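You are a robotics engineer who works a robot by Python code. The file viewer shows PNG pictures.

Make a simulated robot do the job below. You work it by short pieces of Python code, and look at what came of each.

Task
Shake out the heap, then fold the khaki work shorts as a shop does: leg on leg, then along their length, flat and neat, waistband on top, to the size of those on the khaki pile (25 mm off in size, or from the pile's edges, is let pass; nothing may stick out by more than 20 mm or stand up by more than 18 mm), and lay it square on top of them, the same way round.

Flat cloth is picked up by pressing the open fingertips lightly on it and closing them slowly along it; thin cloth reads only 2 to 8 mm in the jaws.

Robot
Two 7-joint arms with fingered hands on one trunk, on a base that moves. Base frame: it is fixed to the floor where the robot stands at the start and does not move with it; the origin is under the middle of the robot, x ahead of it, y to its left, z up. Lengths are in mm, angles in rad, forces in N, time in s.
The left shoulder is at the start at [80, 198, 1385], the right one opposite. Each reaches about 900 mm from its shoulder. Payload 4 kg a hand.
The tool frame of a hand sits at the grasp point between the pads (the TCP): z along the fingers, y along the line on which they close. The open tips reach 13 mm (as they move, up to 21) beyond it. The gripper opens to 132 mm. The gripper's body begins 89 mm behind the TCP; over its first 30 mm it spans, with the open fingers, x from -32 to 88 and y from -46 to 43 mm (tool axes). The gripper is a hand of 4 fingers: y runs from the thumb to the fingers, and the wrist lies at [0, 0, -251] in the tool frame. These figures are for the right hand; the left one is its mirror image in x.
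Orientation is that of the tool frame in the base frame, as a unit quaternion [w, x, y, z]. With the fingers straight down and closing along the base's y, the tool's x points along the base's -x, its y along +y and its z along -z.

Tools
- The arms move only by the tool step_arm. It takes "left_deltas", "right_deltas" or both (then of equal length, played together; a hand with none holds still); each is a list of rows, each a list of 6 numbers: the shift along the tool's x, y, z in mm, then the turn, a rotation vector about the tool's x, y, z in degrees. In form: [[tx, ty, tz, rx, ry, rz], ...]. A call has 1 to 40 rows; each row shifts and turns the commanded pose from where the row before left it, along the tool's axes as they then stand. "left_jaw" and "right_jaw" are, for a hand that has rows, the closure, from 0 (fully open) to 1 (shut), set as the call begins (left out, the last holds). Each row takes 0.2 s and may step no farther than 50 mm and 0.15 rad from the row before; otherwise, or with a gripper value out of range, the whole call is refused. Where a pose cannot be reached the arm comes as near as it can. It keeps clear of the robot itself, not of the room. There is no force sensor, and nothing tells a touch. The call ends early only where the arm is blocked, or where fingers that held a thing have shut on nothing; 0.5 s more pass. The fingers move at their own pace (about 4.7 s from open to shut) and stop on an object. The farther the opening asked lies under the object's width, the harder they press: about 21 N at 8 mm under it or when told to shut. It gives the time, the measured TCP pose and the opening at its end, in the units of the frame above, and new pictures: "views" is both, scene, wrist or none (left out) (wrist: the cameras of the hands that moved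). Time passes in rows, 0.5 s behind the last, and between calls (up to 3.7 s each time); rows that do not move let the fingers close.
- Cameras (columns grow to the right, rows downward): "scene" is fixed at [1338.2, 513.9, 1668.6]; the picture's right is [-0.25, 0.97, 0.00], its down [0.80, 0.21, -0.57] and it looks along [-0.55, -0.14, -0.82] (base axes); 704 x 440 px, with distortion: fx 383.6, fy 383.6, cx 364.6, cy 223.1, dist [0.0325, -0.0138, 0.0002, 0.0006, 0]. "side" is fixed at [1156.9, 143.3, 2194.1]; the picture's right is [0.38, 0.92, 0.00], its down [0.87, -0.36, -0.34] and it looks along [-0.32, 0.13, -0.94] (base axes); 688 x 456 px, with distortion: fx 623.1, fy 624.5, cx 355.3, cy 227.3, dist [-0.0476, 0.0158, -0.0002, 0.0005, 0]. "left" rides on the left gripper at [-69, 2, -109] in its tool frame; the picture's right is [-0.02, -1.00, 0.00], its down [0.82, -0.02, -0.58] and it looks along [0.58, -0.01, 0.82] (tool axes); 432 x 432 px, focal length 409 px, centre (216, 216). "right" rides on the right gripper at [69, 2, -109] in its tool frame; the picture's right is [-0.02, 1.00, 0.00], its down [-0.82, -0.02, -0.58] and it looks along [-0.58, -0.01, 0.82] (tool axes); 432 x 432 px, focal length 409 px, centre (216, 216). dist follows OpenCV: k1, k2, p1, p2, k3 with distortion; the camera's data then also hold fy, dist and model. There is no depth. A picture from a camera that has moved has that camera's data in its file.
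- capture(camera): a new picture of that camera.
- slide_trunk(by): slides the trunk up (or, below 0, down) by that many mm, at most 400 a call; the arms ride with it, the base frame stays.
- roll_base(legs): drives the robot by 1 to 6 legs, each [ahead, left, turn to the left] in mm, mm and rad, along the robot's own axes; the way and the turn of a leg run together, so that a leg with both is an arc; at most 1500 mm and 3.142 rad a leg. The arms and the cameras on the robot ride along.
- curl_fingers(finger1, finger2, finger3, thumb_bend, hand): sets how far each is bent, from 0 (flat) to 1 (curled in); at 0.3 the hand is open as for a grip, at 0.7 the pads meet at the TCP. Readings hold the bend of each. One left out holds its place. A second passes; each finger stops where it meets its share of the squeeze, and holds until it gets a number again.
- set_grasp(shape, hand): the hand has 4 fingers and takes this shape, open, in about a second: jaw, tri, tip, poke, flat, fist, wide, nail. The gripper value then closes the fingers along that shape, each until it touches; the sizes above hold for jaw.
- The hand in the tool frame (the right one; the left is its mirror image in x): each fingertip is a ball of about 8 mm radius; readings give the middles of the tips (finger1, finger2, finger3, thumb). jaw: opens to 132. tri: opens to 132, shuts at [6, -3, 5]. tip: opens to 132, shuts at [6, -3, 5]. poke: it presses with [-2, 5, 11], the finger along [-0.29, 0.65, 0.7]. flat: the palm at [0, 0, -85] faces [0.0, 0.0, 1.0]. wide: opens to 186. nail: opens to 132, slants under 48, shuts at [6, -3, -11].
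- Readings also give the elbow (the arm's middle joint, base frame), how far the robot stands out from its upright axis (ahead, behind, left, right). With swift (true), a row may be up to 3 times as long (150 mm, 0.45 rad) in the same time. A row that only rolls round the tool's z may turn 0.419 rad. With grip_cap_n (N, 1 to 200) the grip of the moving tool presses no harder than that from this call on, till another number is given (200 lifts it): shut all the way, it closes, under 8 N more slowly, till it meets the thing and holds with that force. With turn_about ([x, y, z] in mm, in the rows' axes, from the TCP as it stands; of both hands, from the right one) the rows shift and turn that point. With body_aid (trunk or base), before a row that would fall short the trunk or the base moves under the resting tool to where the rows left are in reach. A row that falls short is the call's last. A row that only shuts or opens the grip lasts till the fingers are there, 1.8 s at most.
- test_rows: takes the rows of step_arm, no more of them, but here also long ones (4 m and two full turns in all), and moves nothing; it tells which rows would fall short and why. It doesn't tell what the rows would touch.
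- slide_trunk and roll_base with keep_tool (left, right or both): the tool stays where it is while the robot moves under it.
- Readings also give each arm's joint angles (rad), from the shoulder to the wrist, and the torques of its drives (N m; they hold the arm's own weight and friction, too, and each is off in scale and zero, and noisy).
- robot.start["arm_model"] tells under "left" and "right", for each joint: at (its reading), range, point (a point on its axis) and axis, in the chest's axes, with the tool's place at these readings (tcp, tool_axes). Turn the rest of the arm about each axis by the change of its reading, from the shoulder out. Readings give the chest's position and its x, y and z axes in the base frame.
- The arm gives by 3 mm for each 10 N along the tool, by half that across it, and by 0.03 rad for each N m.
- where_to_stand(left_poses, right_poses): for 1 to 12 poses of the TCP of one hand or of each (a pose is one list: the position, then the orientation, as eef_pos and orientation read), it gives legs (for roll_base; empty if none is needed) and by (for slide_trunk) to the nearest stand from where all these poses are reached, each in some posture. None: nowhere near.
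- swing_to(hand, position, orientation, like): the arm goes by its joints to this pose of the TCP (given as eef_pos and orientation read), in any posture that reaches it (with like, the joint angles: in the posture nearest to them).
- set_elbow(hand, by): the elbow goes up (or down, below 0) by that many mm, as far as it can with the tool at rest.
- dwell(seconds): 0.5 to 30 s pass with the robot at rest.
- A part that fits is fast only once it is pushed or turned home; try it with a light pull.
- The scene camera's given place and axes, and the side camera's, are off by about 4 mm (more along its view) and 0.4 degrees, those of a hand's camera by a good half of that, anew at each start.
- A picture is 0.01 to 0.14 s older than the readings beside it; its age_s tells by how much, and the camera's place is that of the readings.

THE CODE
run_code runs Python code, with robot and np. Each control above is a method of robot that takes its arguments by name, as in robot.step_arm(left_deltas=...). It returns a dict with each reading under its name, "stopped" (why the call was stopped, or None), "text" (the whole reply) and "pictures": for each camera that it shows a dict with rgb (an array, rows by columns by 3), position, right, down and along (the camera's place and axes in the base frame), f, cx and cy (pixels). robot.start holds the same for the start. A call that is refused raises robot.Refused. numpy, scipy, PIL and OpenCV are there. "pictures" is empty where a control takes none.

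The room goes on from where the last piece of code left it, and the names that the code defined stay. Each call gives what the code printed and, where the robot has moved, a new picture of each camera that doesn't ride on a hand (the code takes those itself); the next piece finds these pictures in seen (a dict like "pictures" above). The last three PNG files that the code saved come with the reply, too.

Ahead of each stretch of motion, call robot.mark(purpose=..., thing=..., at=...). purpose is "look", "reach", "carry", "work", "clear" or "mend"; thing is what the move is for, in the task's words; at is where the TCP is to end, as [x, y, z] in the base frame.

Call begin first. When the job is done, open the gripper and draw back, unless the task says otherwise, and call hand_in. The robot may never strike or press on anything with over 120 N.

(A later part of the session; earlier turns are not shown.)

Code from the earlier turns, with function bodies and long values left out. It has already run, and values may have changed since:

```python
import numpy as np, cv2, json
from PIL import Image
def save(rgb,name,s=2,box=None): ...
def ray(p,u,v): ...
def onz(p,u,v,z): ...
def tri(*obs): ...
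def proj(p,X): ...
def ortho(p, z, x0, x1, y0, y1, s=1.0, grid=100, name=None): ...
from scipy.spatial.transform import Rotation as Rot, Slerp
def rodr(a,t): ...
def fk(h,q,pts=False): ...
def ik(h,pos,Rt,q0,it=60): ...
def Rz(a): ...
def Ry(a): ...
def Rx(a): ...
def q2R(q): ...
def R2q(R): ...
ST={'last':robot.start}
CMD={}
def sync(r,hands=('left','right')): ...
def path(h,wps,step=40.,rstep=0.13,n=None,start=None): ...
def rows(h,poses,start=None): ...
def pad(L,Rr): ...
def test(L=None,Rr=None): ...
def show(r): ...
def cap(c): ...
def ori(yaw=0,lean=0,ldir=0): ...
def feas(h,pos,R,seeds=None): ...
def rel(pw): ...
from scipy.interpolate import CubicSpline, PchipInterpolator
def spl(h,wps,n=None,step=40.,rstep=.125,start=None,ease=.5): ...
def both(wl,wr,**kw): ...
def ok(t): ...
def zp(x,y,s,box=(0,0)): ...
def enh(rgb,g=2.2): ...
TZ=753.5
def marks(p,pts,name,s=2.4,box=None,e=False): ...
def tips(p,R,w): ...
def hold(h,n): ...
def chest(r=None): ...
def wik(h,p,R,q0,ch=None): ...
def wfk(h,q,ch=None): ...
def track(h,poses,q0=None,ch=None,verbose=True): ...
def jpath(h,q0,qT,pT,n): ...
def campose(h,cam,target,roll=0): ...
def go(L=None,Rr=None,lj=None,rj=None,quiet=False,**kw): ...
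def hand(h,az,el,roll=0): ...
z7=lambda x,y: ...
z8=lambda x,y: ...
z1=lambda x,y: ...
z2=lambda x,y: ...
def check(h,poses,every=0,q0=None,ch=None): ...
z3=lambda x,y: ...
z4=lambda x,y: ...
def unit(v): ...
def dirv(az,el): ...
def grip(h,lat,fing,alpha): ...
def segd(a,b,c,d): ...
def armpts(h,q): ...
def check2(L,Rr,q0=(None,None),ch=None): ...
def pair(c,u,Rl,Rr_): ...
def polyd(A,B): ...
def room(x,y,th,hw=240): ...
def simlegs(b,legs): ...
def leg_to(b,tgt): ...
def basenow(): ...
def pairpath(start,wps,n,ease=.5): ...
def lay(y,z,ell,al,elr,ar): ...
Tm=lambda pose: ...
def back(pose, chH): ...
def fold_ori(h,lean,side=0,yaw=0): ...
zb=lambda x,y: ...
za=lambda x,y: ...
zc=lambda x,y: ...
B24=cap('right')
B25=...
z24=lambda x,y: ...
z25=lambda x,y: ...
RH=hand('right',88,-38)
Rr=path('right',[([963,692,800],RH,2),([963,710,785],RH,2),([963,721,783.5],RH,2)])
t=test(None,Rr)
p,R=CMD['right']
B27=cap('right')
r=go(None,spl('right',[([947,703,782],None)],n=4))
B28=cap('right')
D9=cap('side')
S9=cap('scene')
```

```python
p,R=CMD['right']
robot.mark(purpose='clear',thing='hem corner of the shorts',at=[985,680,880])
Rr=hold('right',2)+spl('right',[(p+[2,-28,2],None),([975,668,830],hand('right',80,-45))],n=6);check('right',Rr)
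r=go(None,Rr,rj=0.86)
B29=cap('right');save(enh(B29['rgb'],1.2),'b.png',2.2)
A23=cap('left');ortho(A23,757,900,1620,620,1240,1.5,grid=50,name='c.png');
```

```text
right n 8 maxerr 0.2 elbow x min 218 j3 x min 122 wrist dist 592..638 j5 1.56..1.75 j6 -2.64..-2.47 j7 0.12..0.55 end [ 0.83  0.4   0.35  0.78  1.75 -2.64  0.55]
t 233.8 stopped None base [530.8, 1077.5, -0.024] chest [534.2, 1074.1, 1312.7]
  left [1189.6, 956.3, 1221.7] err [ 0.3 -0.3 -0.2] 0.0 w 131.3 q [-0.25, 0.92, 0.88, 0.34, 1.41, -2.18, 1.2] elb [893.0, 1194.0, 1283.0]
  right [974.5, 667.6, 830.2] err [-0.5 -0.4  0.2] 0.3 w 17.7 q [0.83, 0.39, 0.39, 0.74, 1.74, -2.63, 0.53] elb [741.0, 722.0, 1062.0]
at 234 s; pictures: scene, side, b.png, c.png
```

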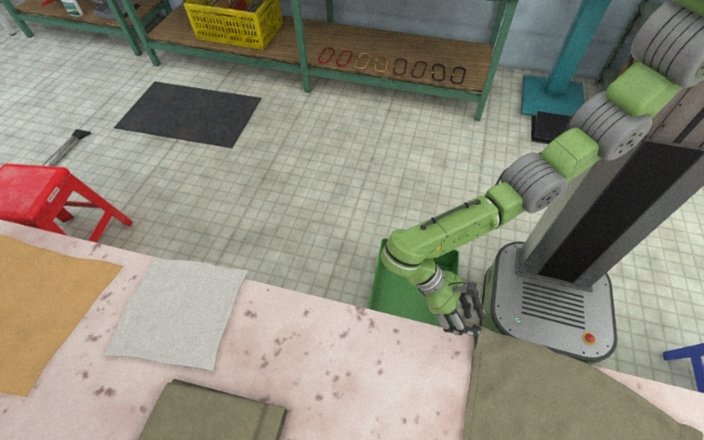

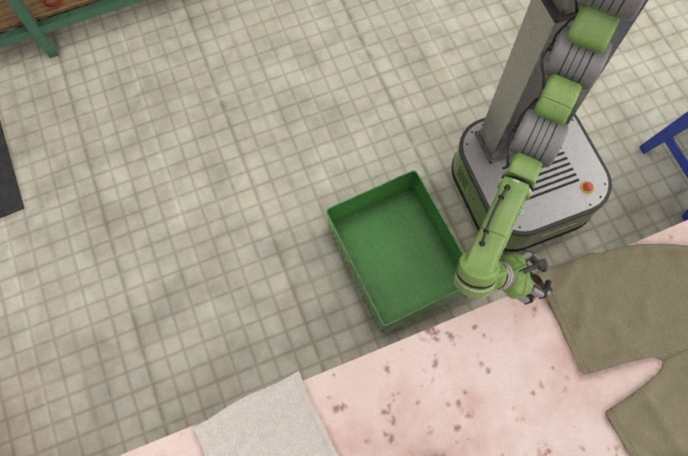

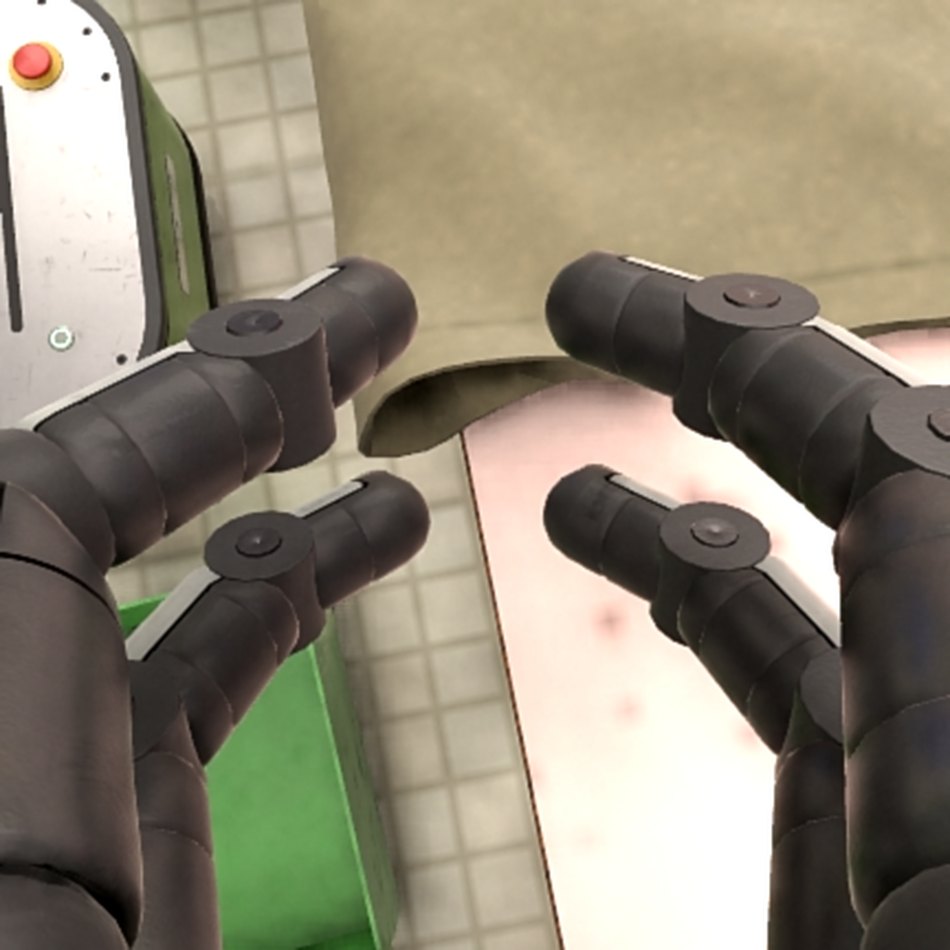

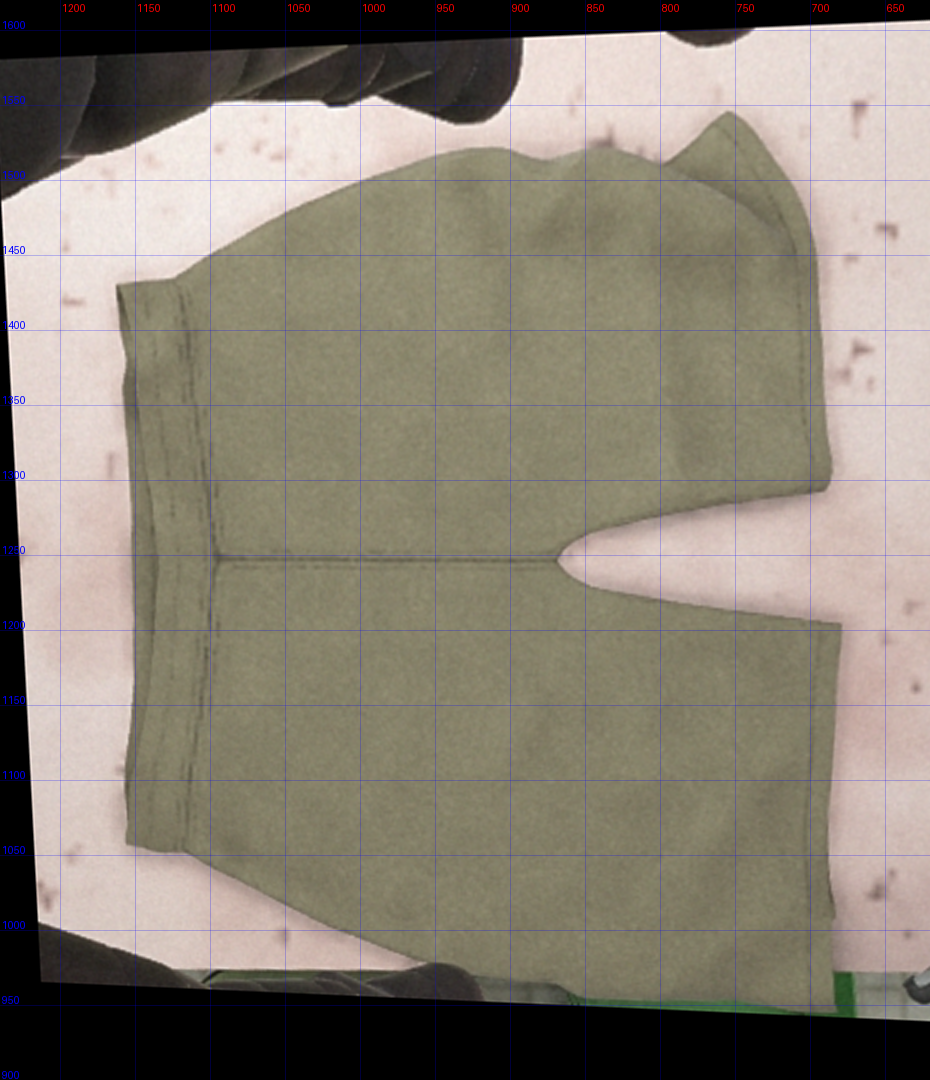

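```python
b=basenow();print(b)
tg=[858,1072,0.];print(simlegs(b,[leg_to(b,tg)]))
c,C=chest();DZ=-110;chH=(np.array([tg[0]+3,tg[1]-2,c[2]+DZ]),np.eye(3))
PRf=(np.array([1515,768,860.]),fold_ori('right',4,0,38));PLf=(np.array([1420,1141,860.]),fold_ori('left',0))
sl_=back(PLf,chH);sr_=back(PRf,chH);print(sl_[0],sr_[0])
L,Rr=both([sl_],[([1060,705,920],hand('right',75,-68)),sr_])
QL,QR=check2(L,Rr);t=test(L,Rr)
check('right',path('right',[([1528,765,766],fold_ori('right',0,0,38))],start=PRf),q0=QR[-1],ch=chH)
check('left',path('left',[([1425,1141,766],None)],start=PLf),q0=QL[-1],ch=chH);
```

```text
[ 5.30800000e+02  1.07750000e+03 -2.34027487e-02]
(array([ 858., 1072.,   -0.]), {'crate': 93, 'leg1': 713, 'leg2': 29, 'rolls': 27, 'stool': 277})
[1093.6656  1132.58069  968.3807 ] [1179.9089   757.46959  967.4894 ]
left n 13 maxerr 0.5 elbow x min 270 j3 x min 104 wrist dist 504..569 j5 1.00..1.40 j6 -2.52..-2.22 j7 1.22..1.30 end [-0.26  0.16  1.19  0.59  1.   -2.52  1.25]
right n 13 maxerr 0.5 elbow x min 221 j3 x min 111 wrist dist 526..580 j5 1.05..1.73 j6 -2.67..-2.51 j7 0.15..0.96 end [ 0.2   0.78  0.21  0.99  1.05 -2.51  0.15]
arm gap [389, 390, 371, 350, 352, 366, 360] hand dist 350..496
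every row is in reach
left fingertips at the last pose, as now bent (base frame): [[1167.0, 1114.0, 963.0], [1168.0, 1150.0, 963.0], [1020.0, 1153.0, 963.0], [1020.0, 1117.0, 964.0]]
right fingertips at the last pose, as now bent (base frame): [[1183.0, 782.0, 964.0], [1204.0, 753.0, 964.0], [1177.0, 732.0, 962.0], [1156.0, 761.0, 962.0]]
right n 3 maxerr 0.1 elbow x min 353 j3 x min 200 wrist dist 594..625 j5 0.68..0.92 j6 -2.37..-2.03 j7 -0.16..0.04 end [ 0.18  0.96 -0.08  0.77  0.68 -2.03 -0.16]
left n 3 maxerr 0.0 elbow x min 267 j3 x min 104 wrist dist 512..534 j5 0.80..0.93 j6 -2.43..-2.23 j7 1.05..1.19 end [-0.25  0.18  0.88  0.71  0.8  -2.23  1.05]
at 234 s; pictures: scene, side
```

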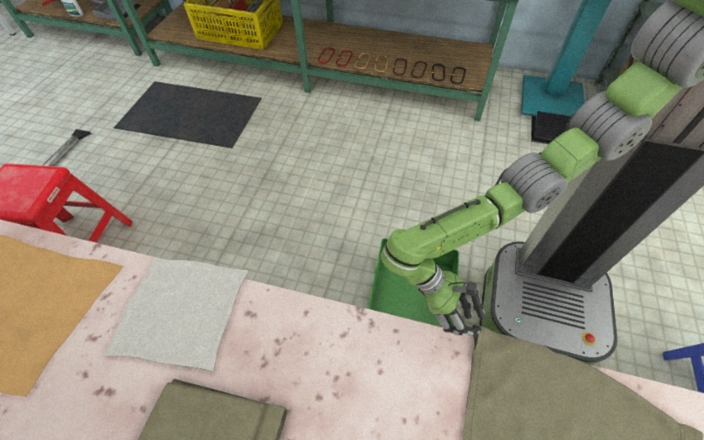

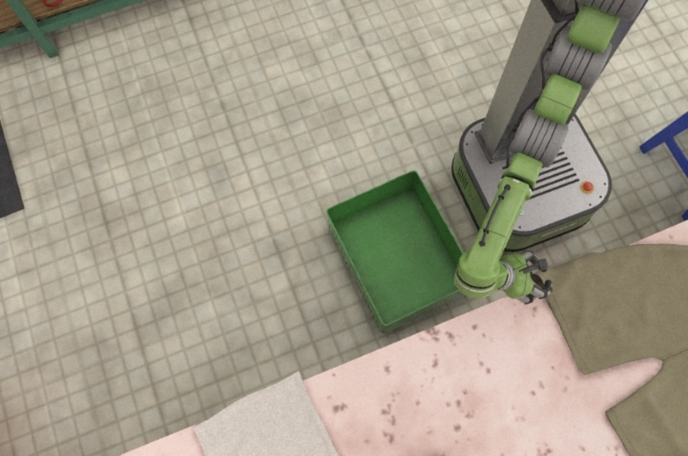

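```python
tg=[843,1075,0.];DZ=-130;chH=(np.array([tg[0]+3,tg[1]-2,c[2]+DZ]),np.eye(3))
PRf=(np.array([1512,768,858.]),fold_ori('right',6,0,38));PLf=(np.array([1420,1141,858.]),fold_ori('left',0))
sl_=back(PLf,chH);sr_=back(PRf,chH)
L,Rr=both([sl_],[([1060,705,925],hand('right',70,-66)),sr_])
QL,QR=check2(L,Rr);t=test(L,Rr)
check('right',path('right',[([1528,765,766],fold_ori('right',2,0,38))],start=PRf),q0=QR[-1],ch=chH)
if ok(t):
    robot.mark(purpose='reach',thing='far leg of the shorts: hem and waist corners',at=PRf[0].tolist())
    r=go(L,Rr,lj=0.55,rj=0.55)
    if not r['stopped']:
        r=robot.roll_base(legs=[leg_to(basenow(),tg)]);ST['last']=r;sync(r);show(r)
        if not r['stopped']:
            r=robot.slide_trunk(by=DZ);ST['last']=r;sync(r);show(r)
        A24=cap('left');B30=cap('right');save(enh(B30['rgb'],1.2),'b.png',2.2);save(enh(A24['rgb'],1.2),'a.png',2.2)
```

```text
left n 14 maxerr 0.5 elbow x min 286 j3 x min 120 wrist dist 516..571 j5 1.01..1.40 j6 -2.54..-2.21 j7 1.22..1.30 end [-0.25  0.26  1.16  0.52  1.01 -2.54  1.27]
right n 14 maxerr 0.4 elbow x min 219 j3 x min 108 wrist dist 522..584 j5 1.07..1.73 j6 -2.65..-2.50 j7 0.14..1.01 end [ 0.21  0.83  0.21  0.96  1.07 -2.5   0.14]
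arm gap [388, 389, 376, 351, 347, 358, 370] hand dist 347..498
every row is in reach
left fingertips at the last pose, as now bent (base frame): [[1182.0, 1110.0, 981.0], [1183.0, 1146.0, 981.0], [1035.0, 1150.0, 980.0], [1034.0, 1114.0, 981.0]]
right fingertips at the last pose, as now bent (base frame): [[1195.0, 778.0, 983.0], [1216.0, 749.0, 983.0], [1189.0, 729.0, 979.0], [1168.0, 758.0, 979.0]]
right n 3 maxerr 0.2 elbow x min 361 j3 x min 205 wrist dist 598..629 j5 0.69..0.94 j6 -2.35..-2.01 j7 -0.18..0.03 end [ 0.19  1.02 -0.09  0.73  0.69 -2.01 -0.18]
t 237.7 stopped None base [530.8, 1077.5, -0.024] chest [534.7, 1075.2, 1308.3]
  left [1109.4, 1130.2, 986.2] err [ 0.8  1.  -0.1] 0.2 w 59.1 q [-0.26, 0.25, 1.25, 0.42, 0.96, -2.47, 1.22] elb [818.0, 1214.0, 1170.0]
  right [1192.1, 753.4, 985.6] err [ 0.2 -0.8  0.2] 0.2 w 58.3 q [0.22, 0.8, 0.28, 0.91, 1.07, -2.5, 0.14] elb [883.0, 808.0, 1145.0]
t 244.3 stopped stopped in leg 1: the robot was blocked (the scanner: something stands in the base's way); the commanded pose is now the measured one base [811.6, 1072.3, -0.001] chest [817.2, 1072.2, 1308.3]
  left [1390.7, 1138.1, 986.1] err [0. 0. 0.] 0.0 w 59.1 q [-0.26, 0.25, 1.25, 0.42, 0.96, -2.47, 1.22] elb [1098.0, 1216.0, 1170.0]
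  right [1480.4, 762.7, 985.7] err [0. 0. 0.] 0.0 w 58.3 q [0.22, 0.8, 0.28, 0.92, 1.07, -2.5, 0.14] elb [1171.0, 812.0, 1145.0]
at 244 s; pictures: scene, side, b.png, a.png
```

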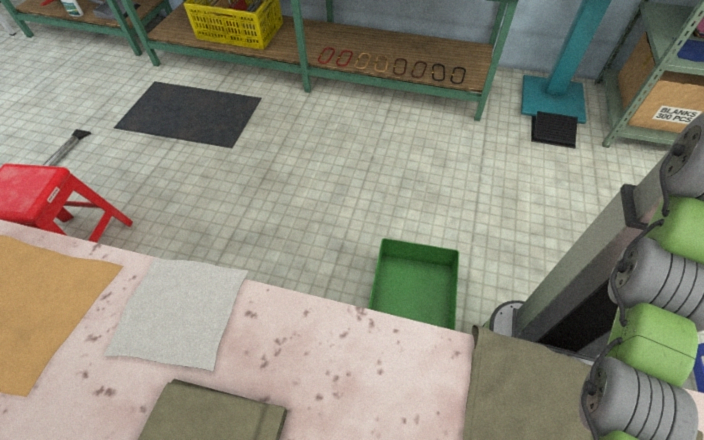

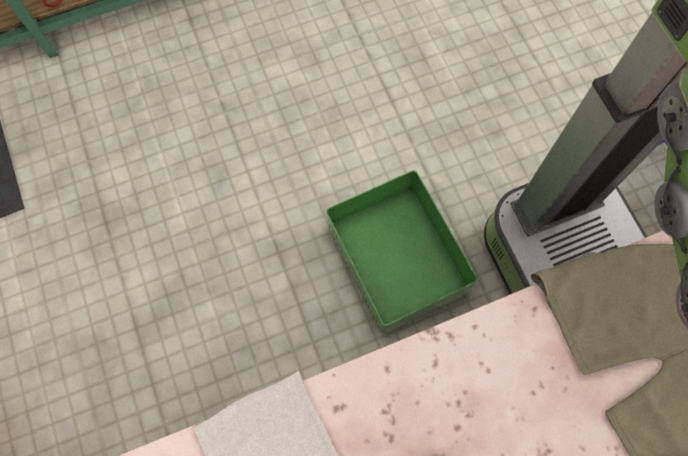

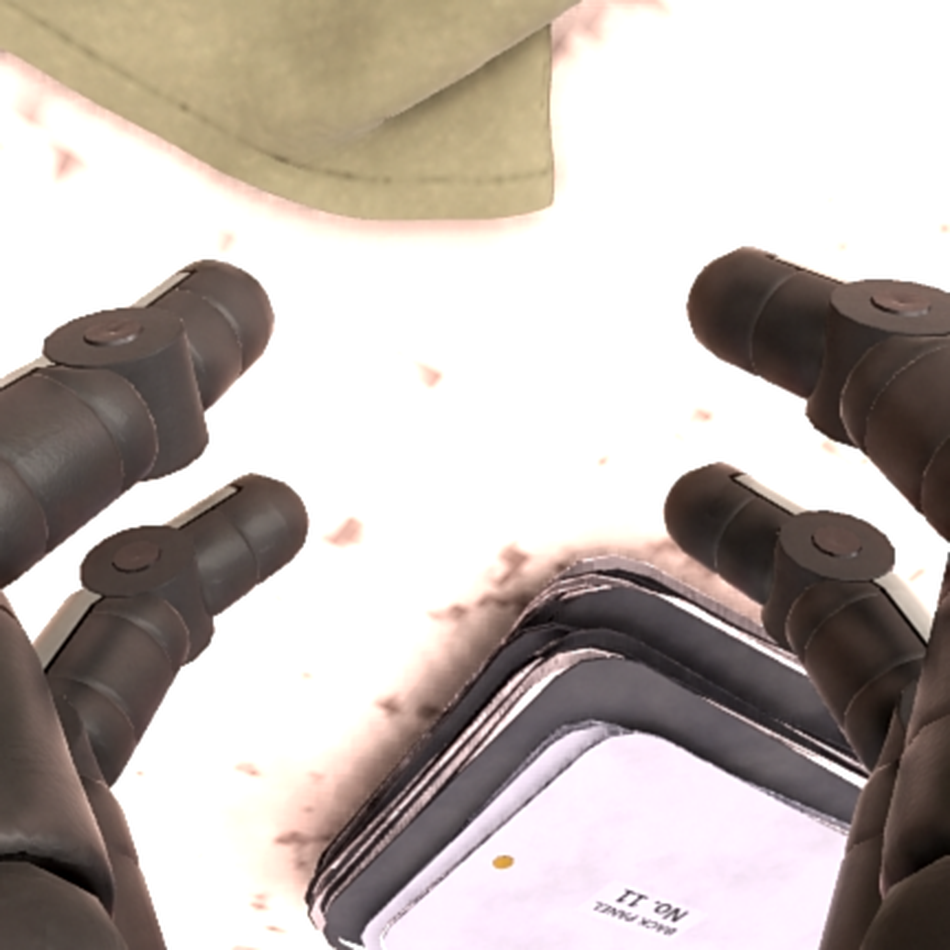

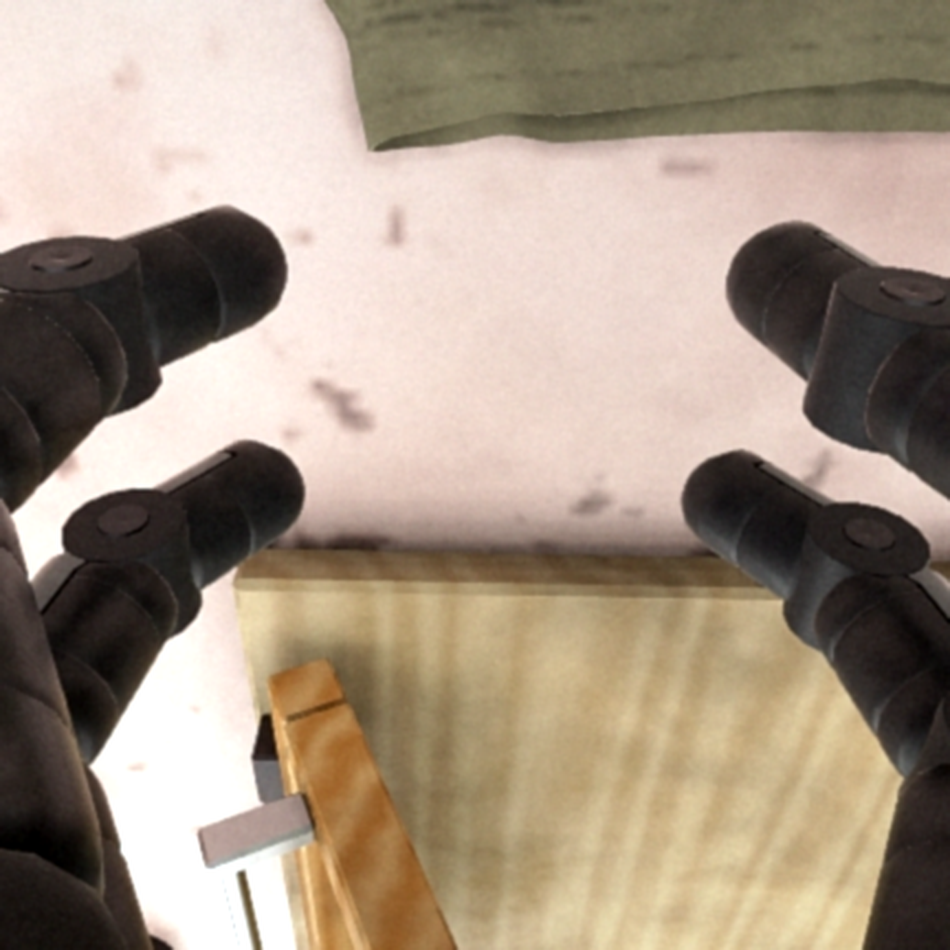

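```python
z30=lambda x,y:(B30,*zp(x,y,2.2));z24a=lambda x,y:(A24,*zp(x,y,2.2))
for uv in ((552,205),(550,25),(450,220),(330,150)): print(onz(*z30(*uv),757).round(1))
for uv in ((369,150),(348,45),(325,0)): print(onz(*z24a(*uv),757).round(1))
c,C=chest();DZ=-145;chH=(c+[0,0,DZ],C)
tip=onz(*z30(552,205),757);es=unit(onz(*z30(550,25),757)-tip);azs=np.degrees(np.arctan2(es[1],es[0]));print(azs)
en=Rz(90)@es  # inward from the seam
RG_=fold_ori('right',0,0,azs-90);RG_=Rot.from_rotvec(np.radians(14)*unit(np.cross([0,0,-1.],-es))).as_matrix()@RG_
print(RG_.round(2))
pad_=tip+es*19+en*6;pad_[2]=TZ+8.5
GR=pad_-RG_@np.array([18,0,5.]);print(GR)
GL=np.array([1427,1139,TZ+13.5]);RGL=fold_ori('left',0)
st=lambda h:(CMD[h][0]+[0,0,DZ],CMD[h][1])
check('right',spl('right',[(GR+[0,0,35],RG_),(GR,RG_)],start=st('right')),ch=chH);check('left',spl('left',[(GL+[0,0,35],RGL),(GL,RGL)],start=st('left')),ch=chH);
```

```text
[1549.5  756.9  757. ]
[1509.6  805.2  757. ]
[1520.4  730.1  757. ]
[1469.5  726.8  757. ]
[1429.6 1162.1  757. ]
[1435.2 1127.   757. ]
[1442.1 1113.3  757. ]
129.5897587697361
[[-0.62  0.77  0.15]
 [ 0.75  0.64 -0.19]
 [-0.24  0.   -0.97]]
[1543.16808873  755.22196529  771.20607275]
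right n 4 maxerr 0.2 elbow x min 374 j3 x min 213 wrist dist 604..630 j5 0.40..0.85 j6 -2.30..-1.82 j7 -0.24..-0.01 end [ 0.11  1.08 -0.11  0.72  0.4  -1.82 -0.24]
left n 3 maxerr 0.0 elbow x min 305 j3 x min 139 wrist dist 542..564 j5 0.78..0.89 j6 -2.38..-2.20 j7 1.02..1.14 end [-0.24  0.42  0.86  0.49  0.78 -2.2   1.02]
at 244 s; pictures: none, as the robot has not moved
```

```python
robot.mark(purpose='reach',thing='far leg of the shorts: hem and waist corners',at=GR.tolist())
r=robot.slide_trunk(by=DZ);ST['last']=r;sync(r);show(r)
L,Rr=both([(GL+[0,0,30],RGL),(GL,RGL)],[(GR+[0,0,30],RG_),(GR,RG_)],n=7,ease=1.)
check2(L,Rr);t=test(L,Rr)
if ok(t):
    r=go(L,Rr,lj=0.70,rj=0.70)
    A25=cap('left');B31=cap('right');save(enh(np.hstack([A25['rgb'],B31['rgb']]),1.2),'b.png',2)
```

```text
t 246.6 stopped None base [811.6, 1072.3, -0.001] chest [816.4, 1072.4, 1163.9]
  left [1390.1, 1138.1, 842.3] err [0. 0. 0.] 0.0 w 59.1 q [-0.26, 0.25, 1.25, 0.42, 0.96, -2.48, 1.23] elb [1098.0, 1216.0, 1025.0]
  right [1480.2, 762.5, 841.8] err [0. 0. 0.] 0.0 w 58.3 q [0.22, 0.81, 0.27, 0.92, 1.07, -2.5, 0.14] elb [1171.0, 812.0, 1000.0]
left n 7 maxerr 0.4 elbow x min 290 j3 x min 125 wrist dist 523..565 j5 0.77..0.95 j6 -2.45..-2.20 j7 1.01..1.20 end [-0.24  0.43  0.85  0.49  0.77 -2.2   1.01]
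right n 7 maxerr 0.3 elbow x min 366 j3 x min 204 wrist dist 592..631 j5 0.40..0.98 j6 -2.42..-1.81 j7 -0.24..0.08 end [ 0.11  1.08 -0.1   0.71  0.4  -1.81 -0.24]
arm gap [362, 347, 326, 326] hand dist 388..401
every row is in reach
left fingertips at the last pose, as now bent (base frame): [[1464.0, 1121.0, 761.0], [1465.0, 1157.0, 761.0], [1390.0, 1157.0, 761.0], [1389.0, 1121.0, 761.0]]
right fingertips at the last pose, as now bent (base frame): [[1561.0, 792.0, 761.0], [1583.0, 764.0, 769.0], [1526.0, 717.0, 770.0], [1504.0, 744.0, 761.0]]
t 249.2 stopped None base [811.6, 1072.3, -0.001] chest [817.0, 1072.4, 1163.9]
  left [1427.7, 1139.6, 766.2] err [ 0.7  0.6 -0.8] 0.2 w 39.1 q [-0.24, 0.42, 0.87, 0.46, 0.77, -2.19, 1.01] elb [1127.0, 1213.0, 999.0]
  right [1542.4, 755.1, 770.4] err [-0.8 -0.1 -0.8] 0.1 w 38.8 q [0.12, 1.05, -0.07, 0.71, 0.41, -1.82, -0.24] elb [1195.0, 839.0, 1016.0]
at 249 s; pictures: scene, side, b.png
```

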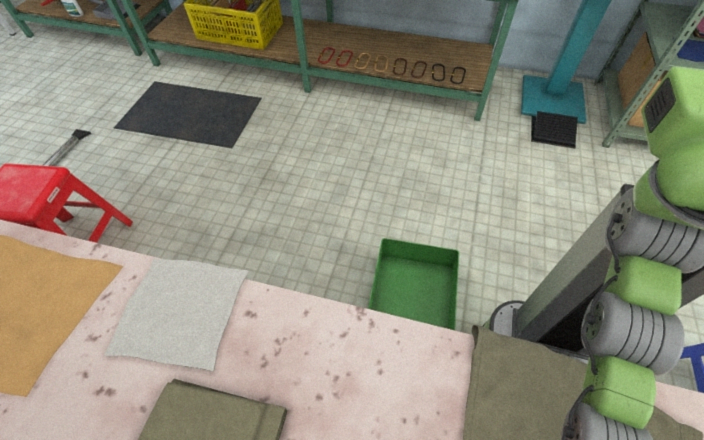

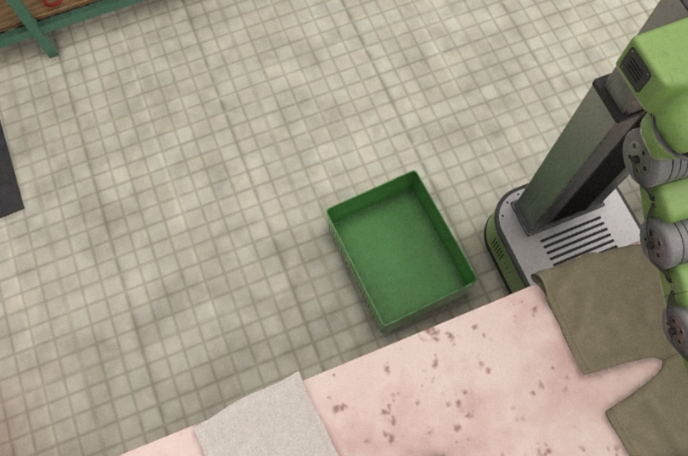

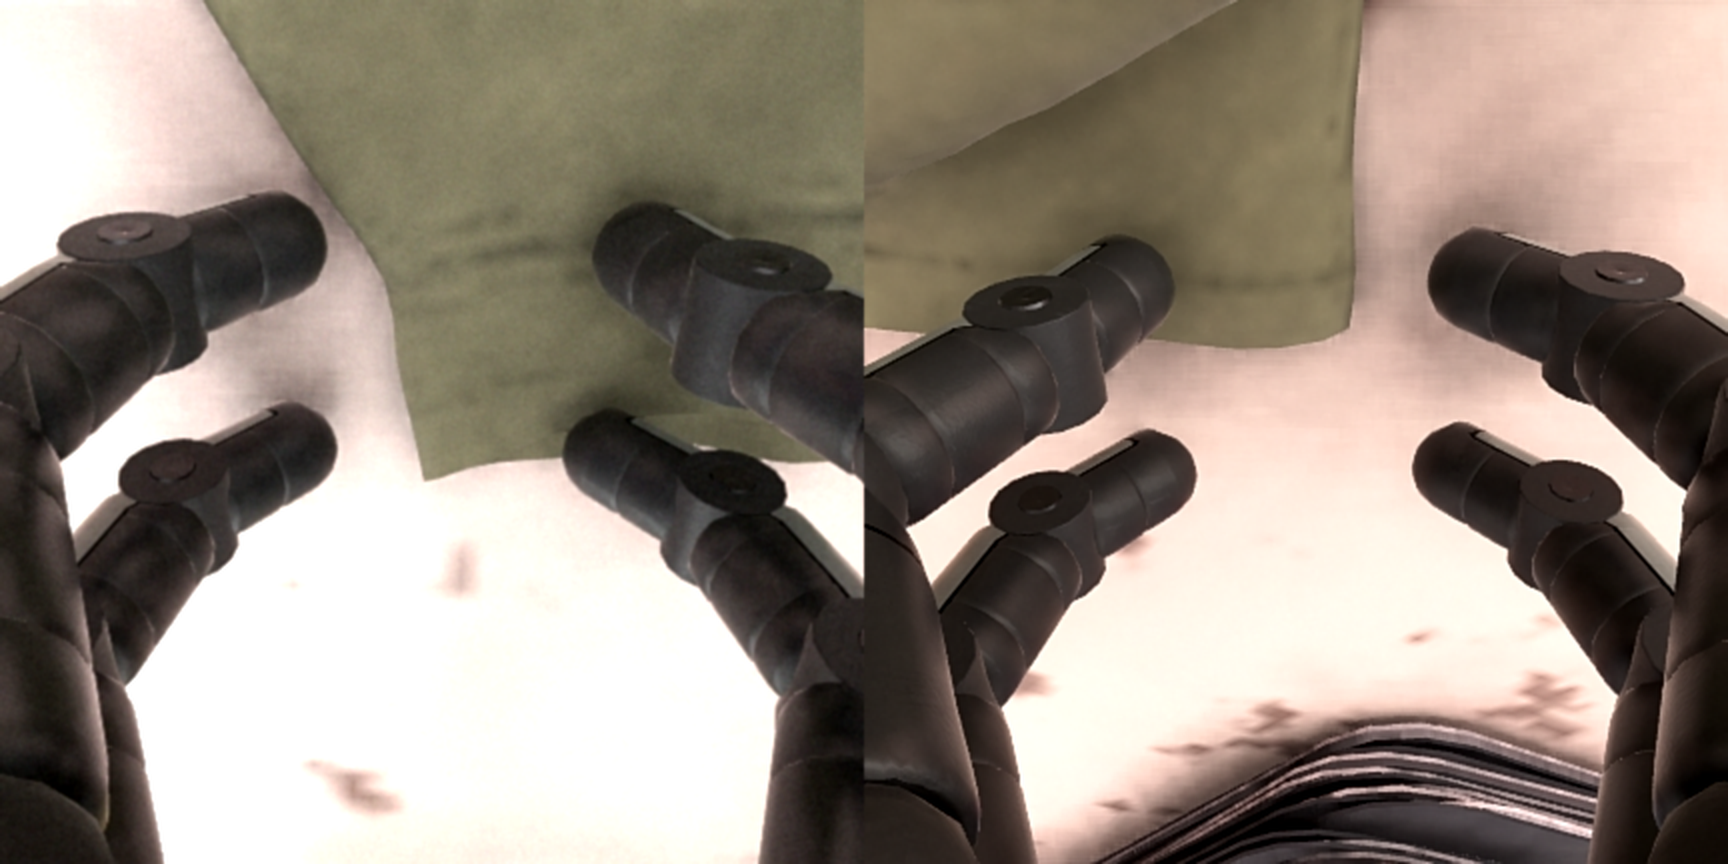

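```python
z25a=lambda x,y:(A25,*zp(x,y,2));z31=lambda x,y:(B31,*zp(x-864,y,2))
print(tri(z24a(396,228),z25a(462,568)),tri(z24a(342,405),z25a(352,785)),'corner',tri(z24a(369,150),z25a(424,481)))
print(tri(z30(430,376),z31(1032,686)),tri(z30(702,415),z31(1420,637)),'corner',tri(z30(552,205),z31(1349,327)))
r=ST['last'];print(r['left_fingertips'],r['right_fingertips'],r['left_joint torques'],r['right_joint torques'])
```

```text
(array([1421.1, 1193.9,  749.4]), [0.1, 0.1]) (array([1447.3, 1275. ,  750.2]), [0.2, 0.2]) corner (array([1429.4, 1161. ,  760.8]), [0.2, 0.2])
(array([1536.2,  687. ,  797.9]), [1.4, 1.4]) (array([1632. ,  717.7,  778.5]), [19.9, 19.9]) corner (array([1552.8,  756.1,  749.7]), [0.8, 0.8])
[[-18.0, 27.5, 4.9], [18.0, 26.1, 4.1], [17.7, -26.5, 5.5], [-18.4, -26.7, 4.2]] [[18.4, 27.3, 4.9], [-18.0, 27.3, 4.8], [-18.3, -28.2, 5.3], [18.1, -27.4, 6.0]] [0.35, 17.58, 12.61, 7.17, 0.03, -0.07, -0.17] [0.63, 22.24, 12.68, 6.01, -0.02, 0.29, 0.03]
at 249 s; pictures: none, as the robot has not moved
```

```python
robot.mark(purpose='reach',thing='far leg of the shorts: hem and waist corners',at=(GR+[0,0,-4]).tolist())
r=go(path('left',[(GL+[0,-2,-4],None,1)]),path('right',[(GR+es*2+[0,0,-4],None,1)]));print(r['left_fingertips'],r['right_fingertips'],r['left_joint torques'],r['right_joint torques'])
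pl=CMD['left'][0];pr=CMD['right'][0]
L=path('left',[(pl+[-9,0,1],None,7)])+[];Rr=path('right',[(pr+en*10+[0,0,1],None,7)])
L+=[L[-1]];Rr+=[Rr[-1]]
r=go(L,Rr,lj=1.,rj=1.);print(r['left_fingertips'],r['right_fingertips'])
A26=cap('left');B32=cap('right');save(enh(np.hstack([A26['rgb'],B32['rgb']]),1.2),'b.png',2)
```

```text
t 249.9 stopped None base [811.6, 1072.3, -0.001] chest [816.0, 1072.8, 1164.0]
  left [1427.4, 1138.6, 764.8] err [0.4 1.6 1.8] 0.3 w 40.3 q [-0.24, 0.43, 0.86, 0.46, 0.76, -2.18, 1.0] elb [1128.0, 1212.0, 999.0]
  right [1541.3, 757.3, 768.4] err [-0.6  0.5  1.2] 0.1 w 39.0 q [0.11, 1.04, -0.07, 0.71, 0.4, -1.82, -0.24] elb [1194.0, 840.0, 1015.0]
[[-18.0, 27.5, 4.9], [18.0, 26.1, 4.1], [17.7, -26.5, 5.5], [-18.4, -27.8, 5.2]] [[18.4, 27.3, 4.9], [-18.0, 27.3, 4.8], [-18.3, -28.2, 5.3], [18.0, -27.2, 5.6]] [-0.19, 15.69, 10.55, 5.72, 0.45, 0.2, -0.12] [0.01, 19.89, 11.33, 4.94, 0.35, 0.2, 0.12]
t 252.0 stopped None base [811.6, 1072.3, -0.001] chest [815.1, 1072.6, 1164.0]
  left [1418.3, 1137.4, 766.7] err [0.3 0.4 2.7] 0.2 w 0.0 q [-0.24, 0.38, 0.91, 0.48, 0.78, -2.2, 1.02] elb [1120.0, 1213.0, 996.0]
  right [1533.4, 751.2, 769.5] err [-0.8  0.8  1.3] 0.2 w 0.0 q [0.12, 0.99, -0.04, 0.77, 0.43, -1.87, -0.23] elb [1188.0, 837.0, 1004.0]
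[[-17.8, 9.6, 6.1], [17.0, 6.7, 7.0], [18.2, -13.8, 7.3], [-17.8, -11.0, 6.2]] [[18.6, 9.7, 6.8], [-18.5, 4.7, 6.1], [-18.7, -8.6, 6.6], [18.3, -7.3, 5.9]]
at 252 s; pictures: scene, side, b.png
```

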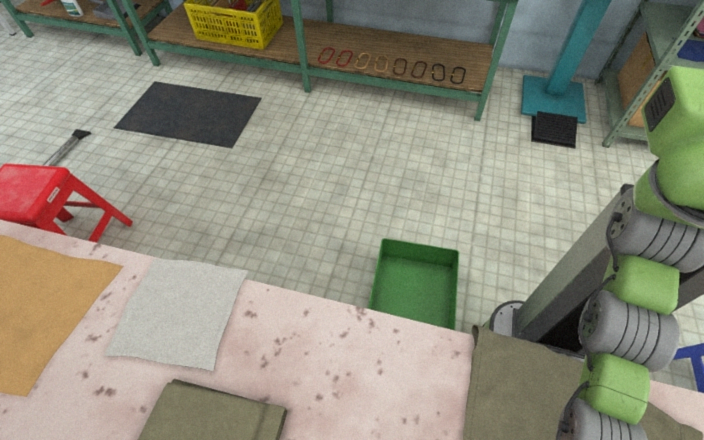

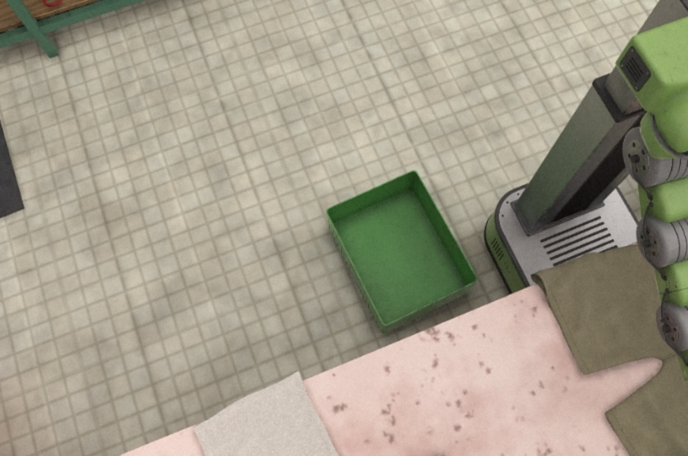

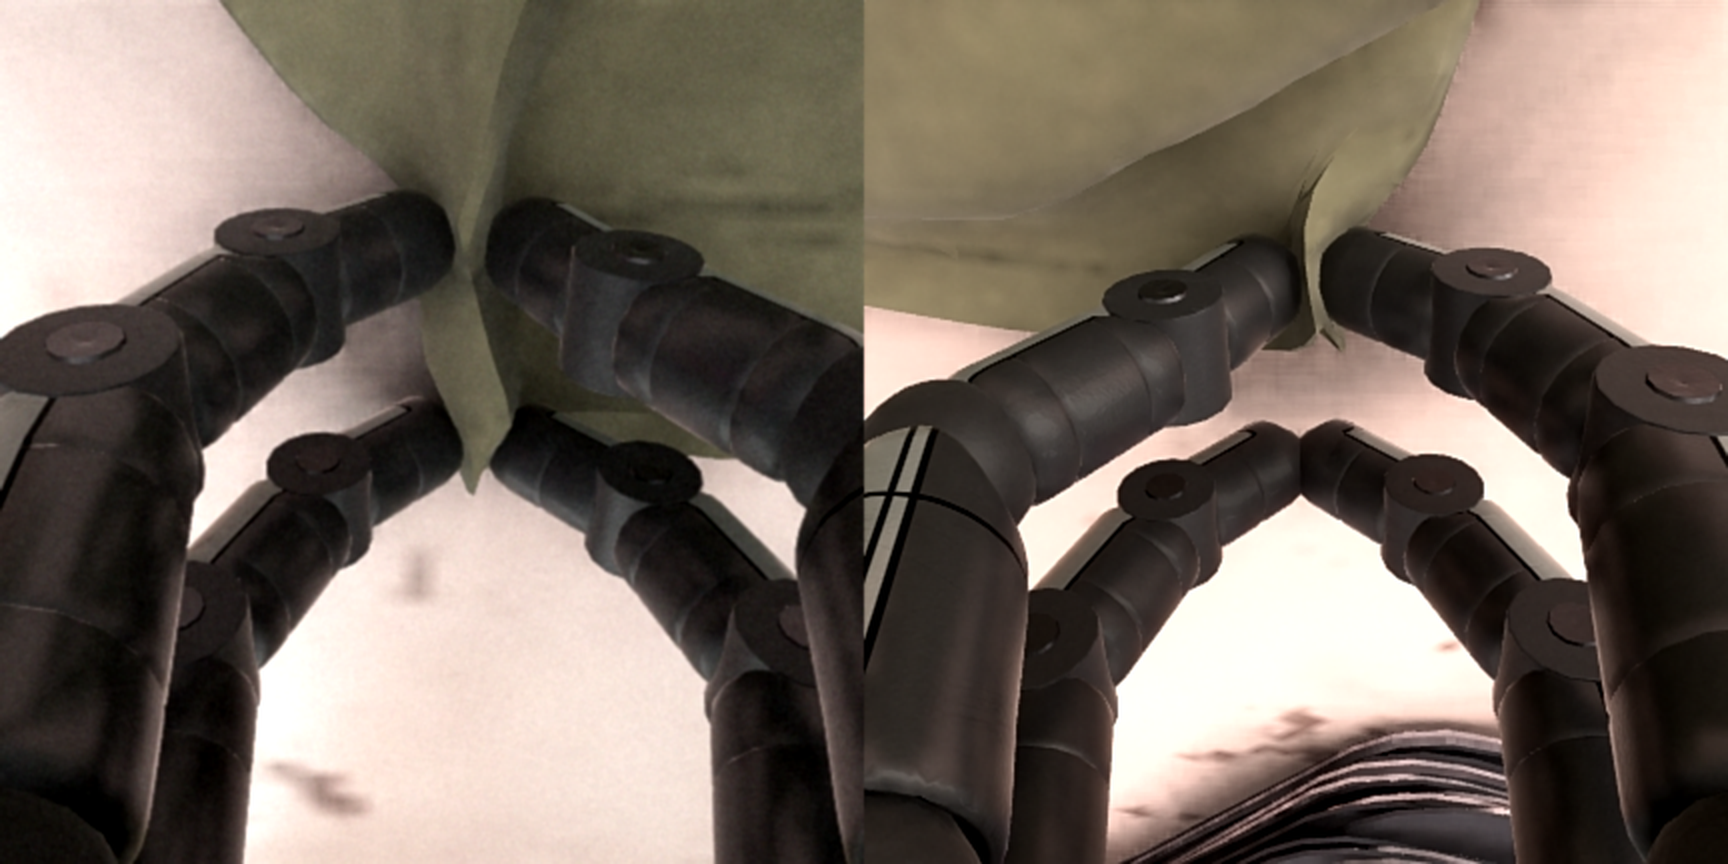

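```python
TZ=750.5;XS=1246.
def foldpose(th,leanL,leanR,sideR=0,k=.95,dzl=0,dzr=0):
    t=np.radians(th);s=th/180
    Rl=fold_ori('left',leanL);Rr_=fold_ori('right',leanR,sideR)
    pl=np.array([XS+172*np.cos(t),1138-6*s,TZ+16+172*k*np.sin(t)+dzl])
    pr=np.array([XS+284*np.cos(t),704,TZ+14+284*k*np.sin(t)+dzr])-Rr_@np.array([18,0,5.])
    return (pl,Rl),(pr,Rr_)
s0=(CMD['left'],CMD['right'])
def seqpath(start,wps,n,ease=.6):
    A=[start]+list(wps)
    d=[max(*[max(np.linalg.norm(A[i+1][k][0]-A[i][k][0])/40,np.linalg.norm(Rot.from_matrix(A[i][k][1].T@A[i+1][k][1]).as_rotvec())/.125) for k in (0,1)],1e-3) for i in range(len(A)-1)]
    s=np.r_[0,np.cumsum(d)];u=np.arange(1,n+1)/n;u=u-ease*.5*np.sin(2*np.pi*u)/(2*np.pi);t=np.clip(u*s[-1],0,s[-1]);out=[]
    for k in (0,1):
        Pp=list(zip(PchipInterpolator(s,np.array([a[k][0] for a in A]),axis=0)(t),Slerp(s,Rot.from_matrix([a[k][1] for a in A]))(t).as_matrix()))
        rw=np.array(rows('left',Pp,start=start[k]));m=(np.linalg.norm(rw[:,:3],axis=1).max(),np.linalg.norm(rw[:,3:],axis=1).max())
        if m[0]>49.5 or m[1]>8.55: print('ROW TOO LONG',k,np.round(m,1))
        out.append(Pp)
    return out
w1=[((CMD['left'][0]+[0,0,8],CMD['left'][1]),(CMD['right'][0]+[0,-8,14],CMD['right'][1])),foldpose(12,3,14),foldpose(30,12,24),foldpose(52,26,38),foldpose(76,42,52)]
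L1,R1=seqpath(s0,w1,20);QL,QR=check2(L1,R1)
c,C=chest();chB=(c+[-320,0,0],C)
w2=[foldpose(100,42,48),foldpose(125,38,40),foldpose(150,34,30),foldpose(168,30,24)]
L2,R2=seqpath(w1[-1],w2,18);QL2,QR2=check2([w1[-1][0]]+L2,[w1[-1][1]]+R2,q0=(QL[-1],QR[-1]),ch=chB)
e=foldpose(180,30,22);check2([e[0]],[e[1]],q0=(QL2[-1],QR2[-1]),ch=chB);
```

```text
left n 20 maxerr 0.0 elbow x min 93 j3 x min -17 wrist dist 266..557 j5 0.34..0.81 j6 -2.32..-2.06 j7 1.03..1.12 end [-0.53 -0.73  1.37  1.7   0.34 -2.06  1.07]
right n 20 maxerr 0.5 elbow x min 191 j3 x min 76 wrist dist 289..623 j5 0.45..1.59 j6 -2.55..-1.90 j7 -0.23..0.77 end [ 0.7  -0.02  0.86  1.93  1.59 -2.53  0.76]
arm gap [335, 354, 374, 390, 394, 390, 383, 374, 363, 349] hand dist 412..465
left n 19 maxerr 0.5 elbow x min 180 j3 x min 33 wrist dist 419..563 j5 0.26..0.39 j6 -1.83..-1.48 j7 0.66..0.88 end [-0.34 -0.29  1.21  1.07  0.39 -1.79  0.88]
right n 19 maxerr 0.5 elbow x min 169 j3 x min 77 wrist dist 354..571 j5 0.75..1.52 j6 -2.77..-1.61 j7 0.21..0.87 end [ 0.57 -0.01  0.48  1.9   1.36 -2.66  0.68]
arm gap [392, 393, 394, 394, 392, 386, 380, 376, 375, 376] hand dist 460..461
left n 1 maxerr 0.0 elbow x min 171 j3 x min 31 wrist dist 436..436 j5 0.34..0.34 j6 -1.69..-1.69 j7 0.85..0.85 end [-0.35 -0.31  1.14  1.07  0.34 -1.69  0.85]
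right n 1 maxerr 0.0 elbow x min 151 j3 x min 83 wrist dist 383..383 j5 1.15..1.15 j6 -2.43..-2.43 j7 0.47..0.47 end [ 0.57  0.04  0.23  1.96  1.15 -2.43  0.47]
arm gap [378] hand dist 460..460
at 252 s; pictures: none, as the robot has not moved
```

```python
w1[-1]=foldpose(72,38,50)
L1,R1=seqpath(s0,w1,20);QL,QR=check2(L1,R1);t=test(L1,R1)
if ok(t):
    robot.mark(purpose='work',thing='shorts: fold leg on leg',at=[962,686,770])
    r=go(L1,R1);print(r['left_fingertips'],r['right_fingertips'])
    A27=cap('left');B33=cap('right');save(enh(np.hstack([A27['rgb'],B33['rgb']]),1.2),'b.png',1.8)
```

```text
left n 20 maxerr 0.4 elbow x min 112 j3 x min -13 wrist dist 286..557 j5 0.44..0.81 j6 -2.32..-2.14 j7 1.03..1.12 end [-0.49 -0.67  1.43  1.58  0.44 -2.14  1.09]
right n 20 maxerr 0.4 elbow x min 206 j3 x min 84 wrist dist 308..623 j5 0.45..1.53 j6 -2.54..-1.90 j7 -0.23..0.76 end [ 0.65  0.04  0.84  1.87  1.53 -2.53  0.76]
arm gap [335, 353, 373, 389, 394, 391, 385, 377, 368, 357] hand dist 412..464
every row is in reach
left fingertips at the last pose, as now bent (base frame): [[1309.0, 1118.0, 920.0], [1307.0, 1154.0, 919.0], [1293.0, 1154.0, 909.0], [1295.0, 1118.0, 910.0]]
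right fingertips at the last pose, as now bent (base frame): [[1340.0, 705.0, 1026.0], [1338.0, 669.0, 1022.0], [1330.0, 668.0, 1013.0], [1329.0, 704.0, 1014.0]]
t 257.3 stopped None base [811.6, 1072.3, -0.001] chest [814.3, 1072.3, 1159.8]
  left [1298.9, 1135.9, 920.9] err [-0.3  0.3 -1. ] 0.5 w 0.0 q [-0.49, -0.66, 1.44, 1.57, 0.44, -2.15, 1.1] elb [929.0, 1251.0, 933.0]
  right [1327.7, 686.7, 1023.0] err [-2.2  0.7 -1.3] 0.1 w 0.0 q [0.65, 0.04, 0.86, 1.87, 1.56, -2.56, 0.78] elb [1019.0, 777.0, 915.0]
[[-18.4, 7.5, 6.0], [17.9, 4.2, 6.8], [18.1, -10.9, 5.3], [-17.6, -9.9, 4.7]] [[18.1, 7.0, 5.1], [-18.5, 4.7, 6.1], [-17.9, -6.4, 5.0], [17.2, -6.3, 4.7]]
at 258 s; pictures: scene, side, b.png
```

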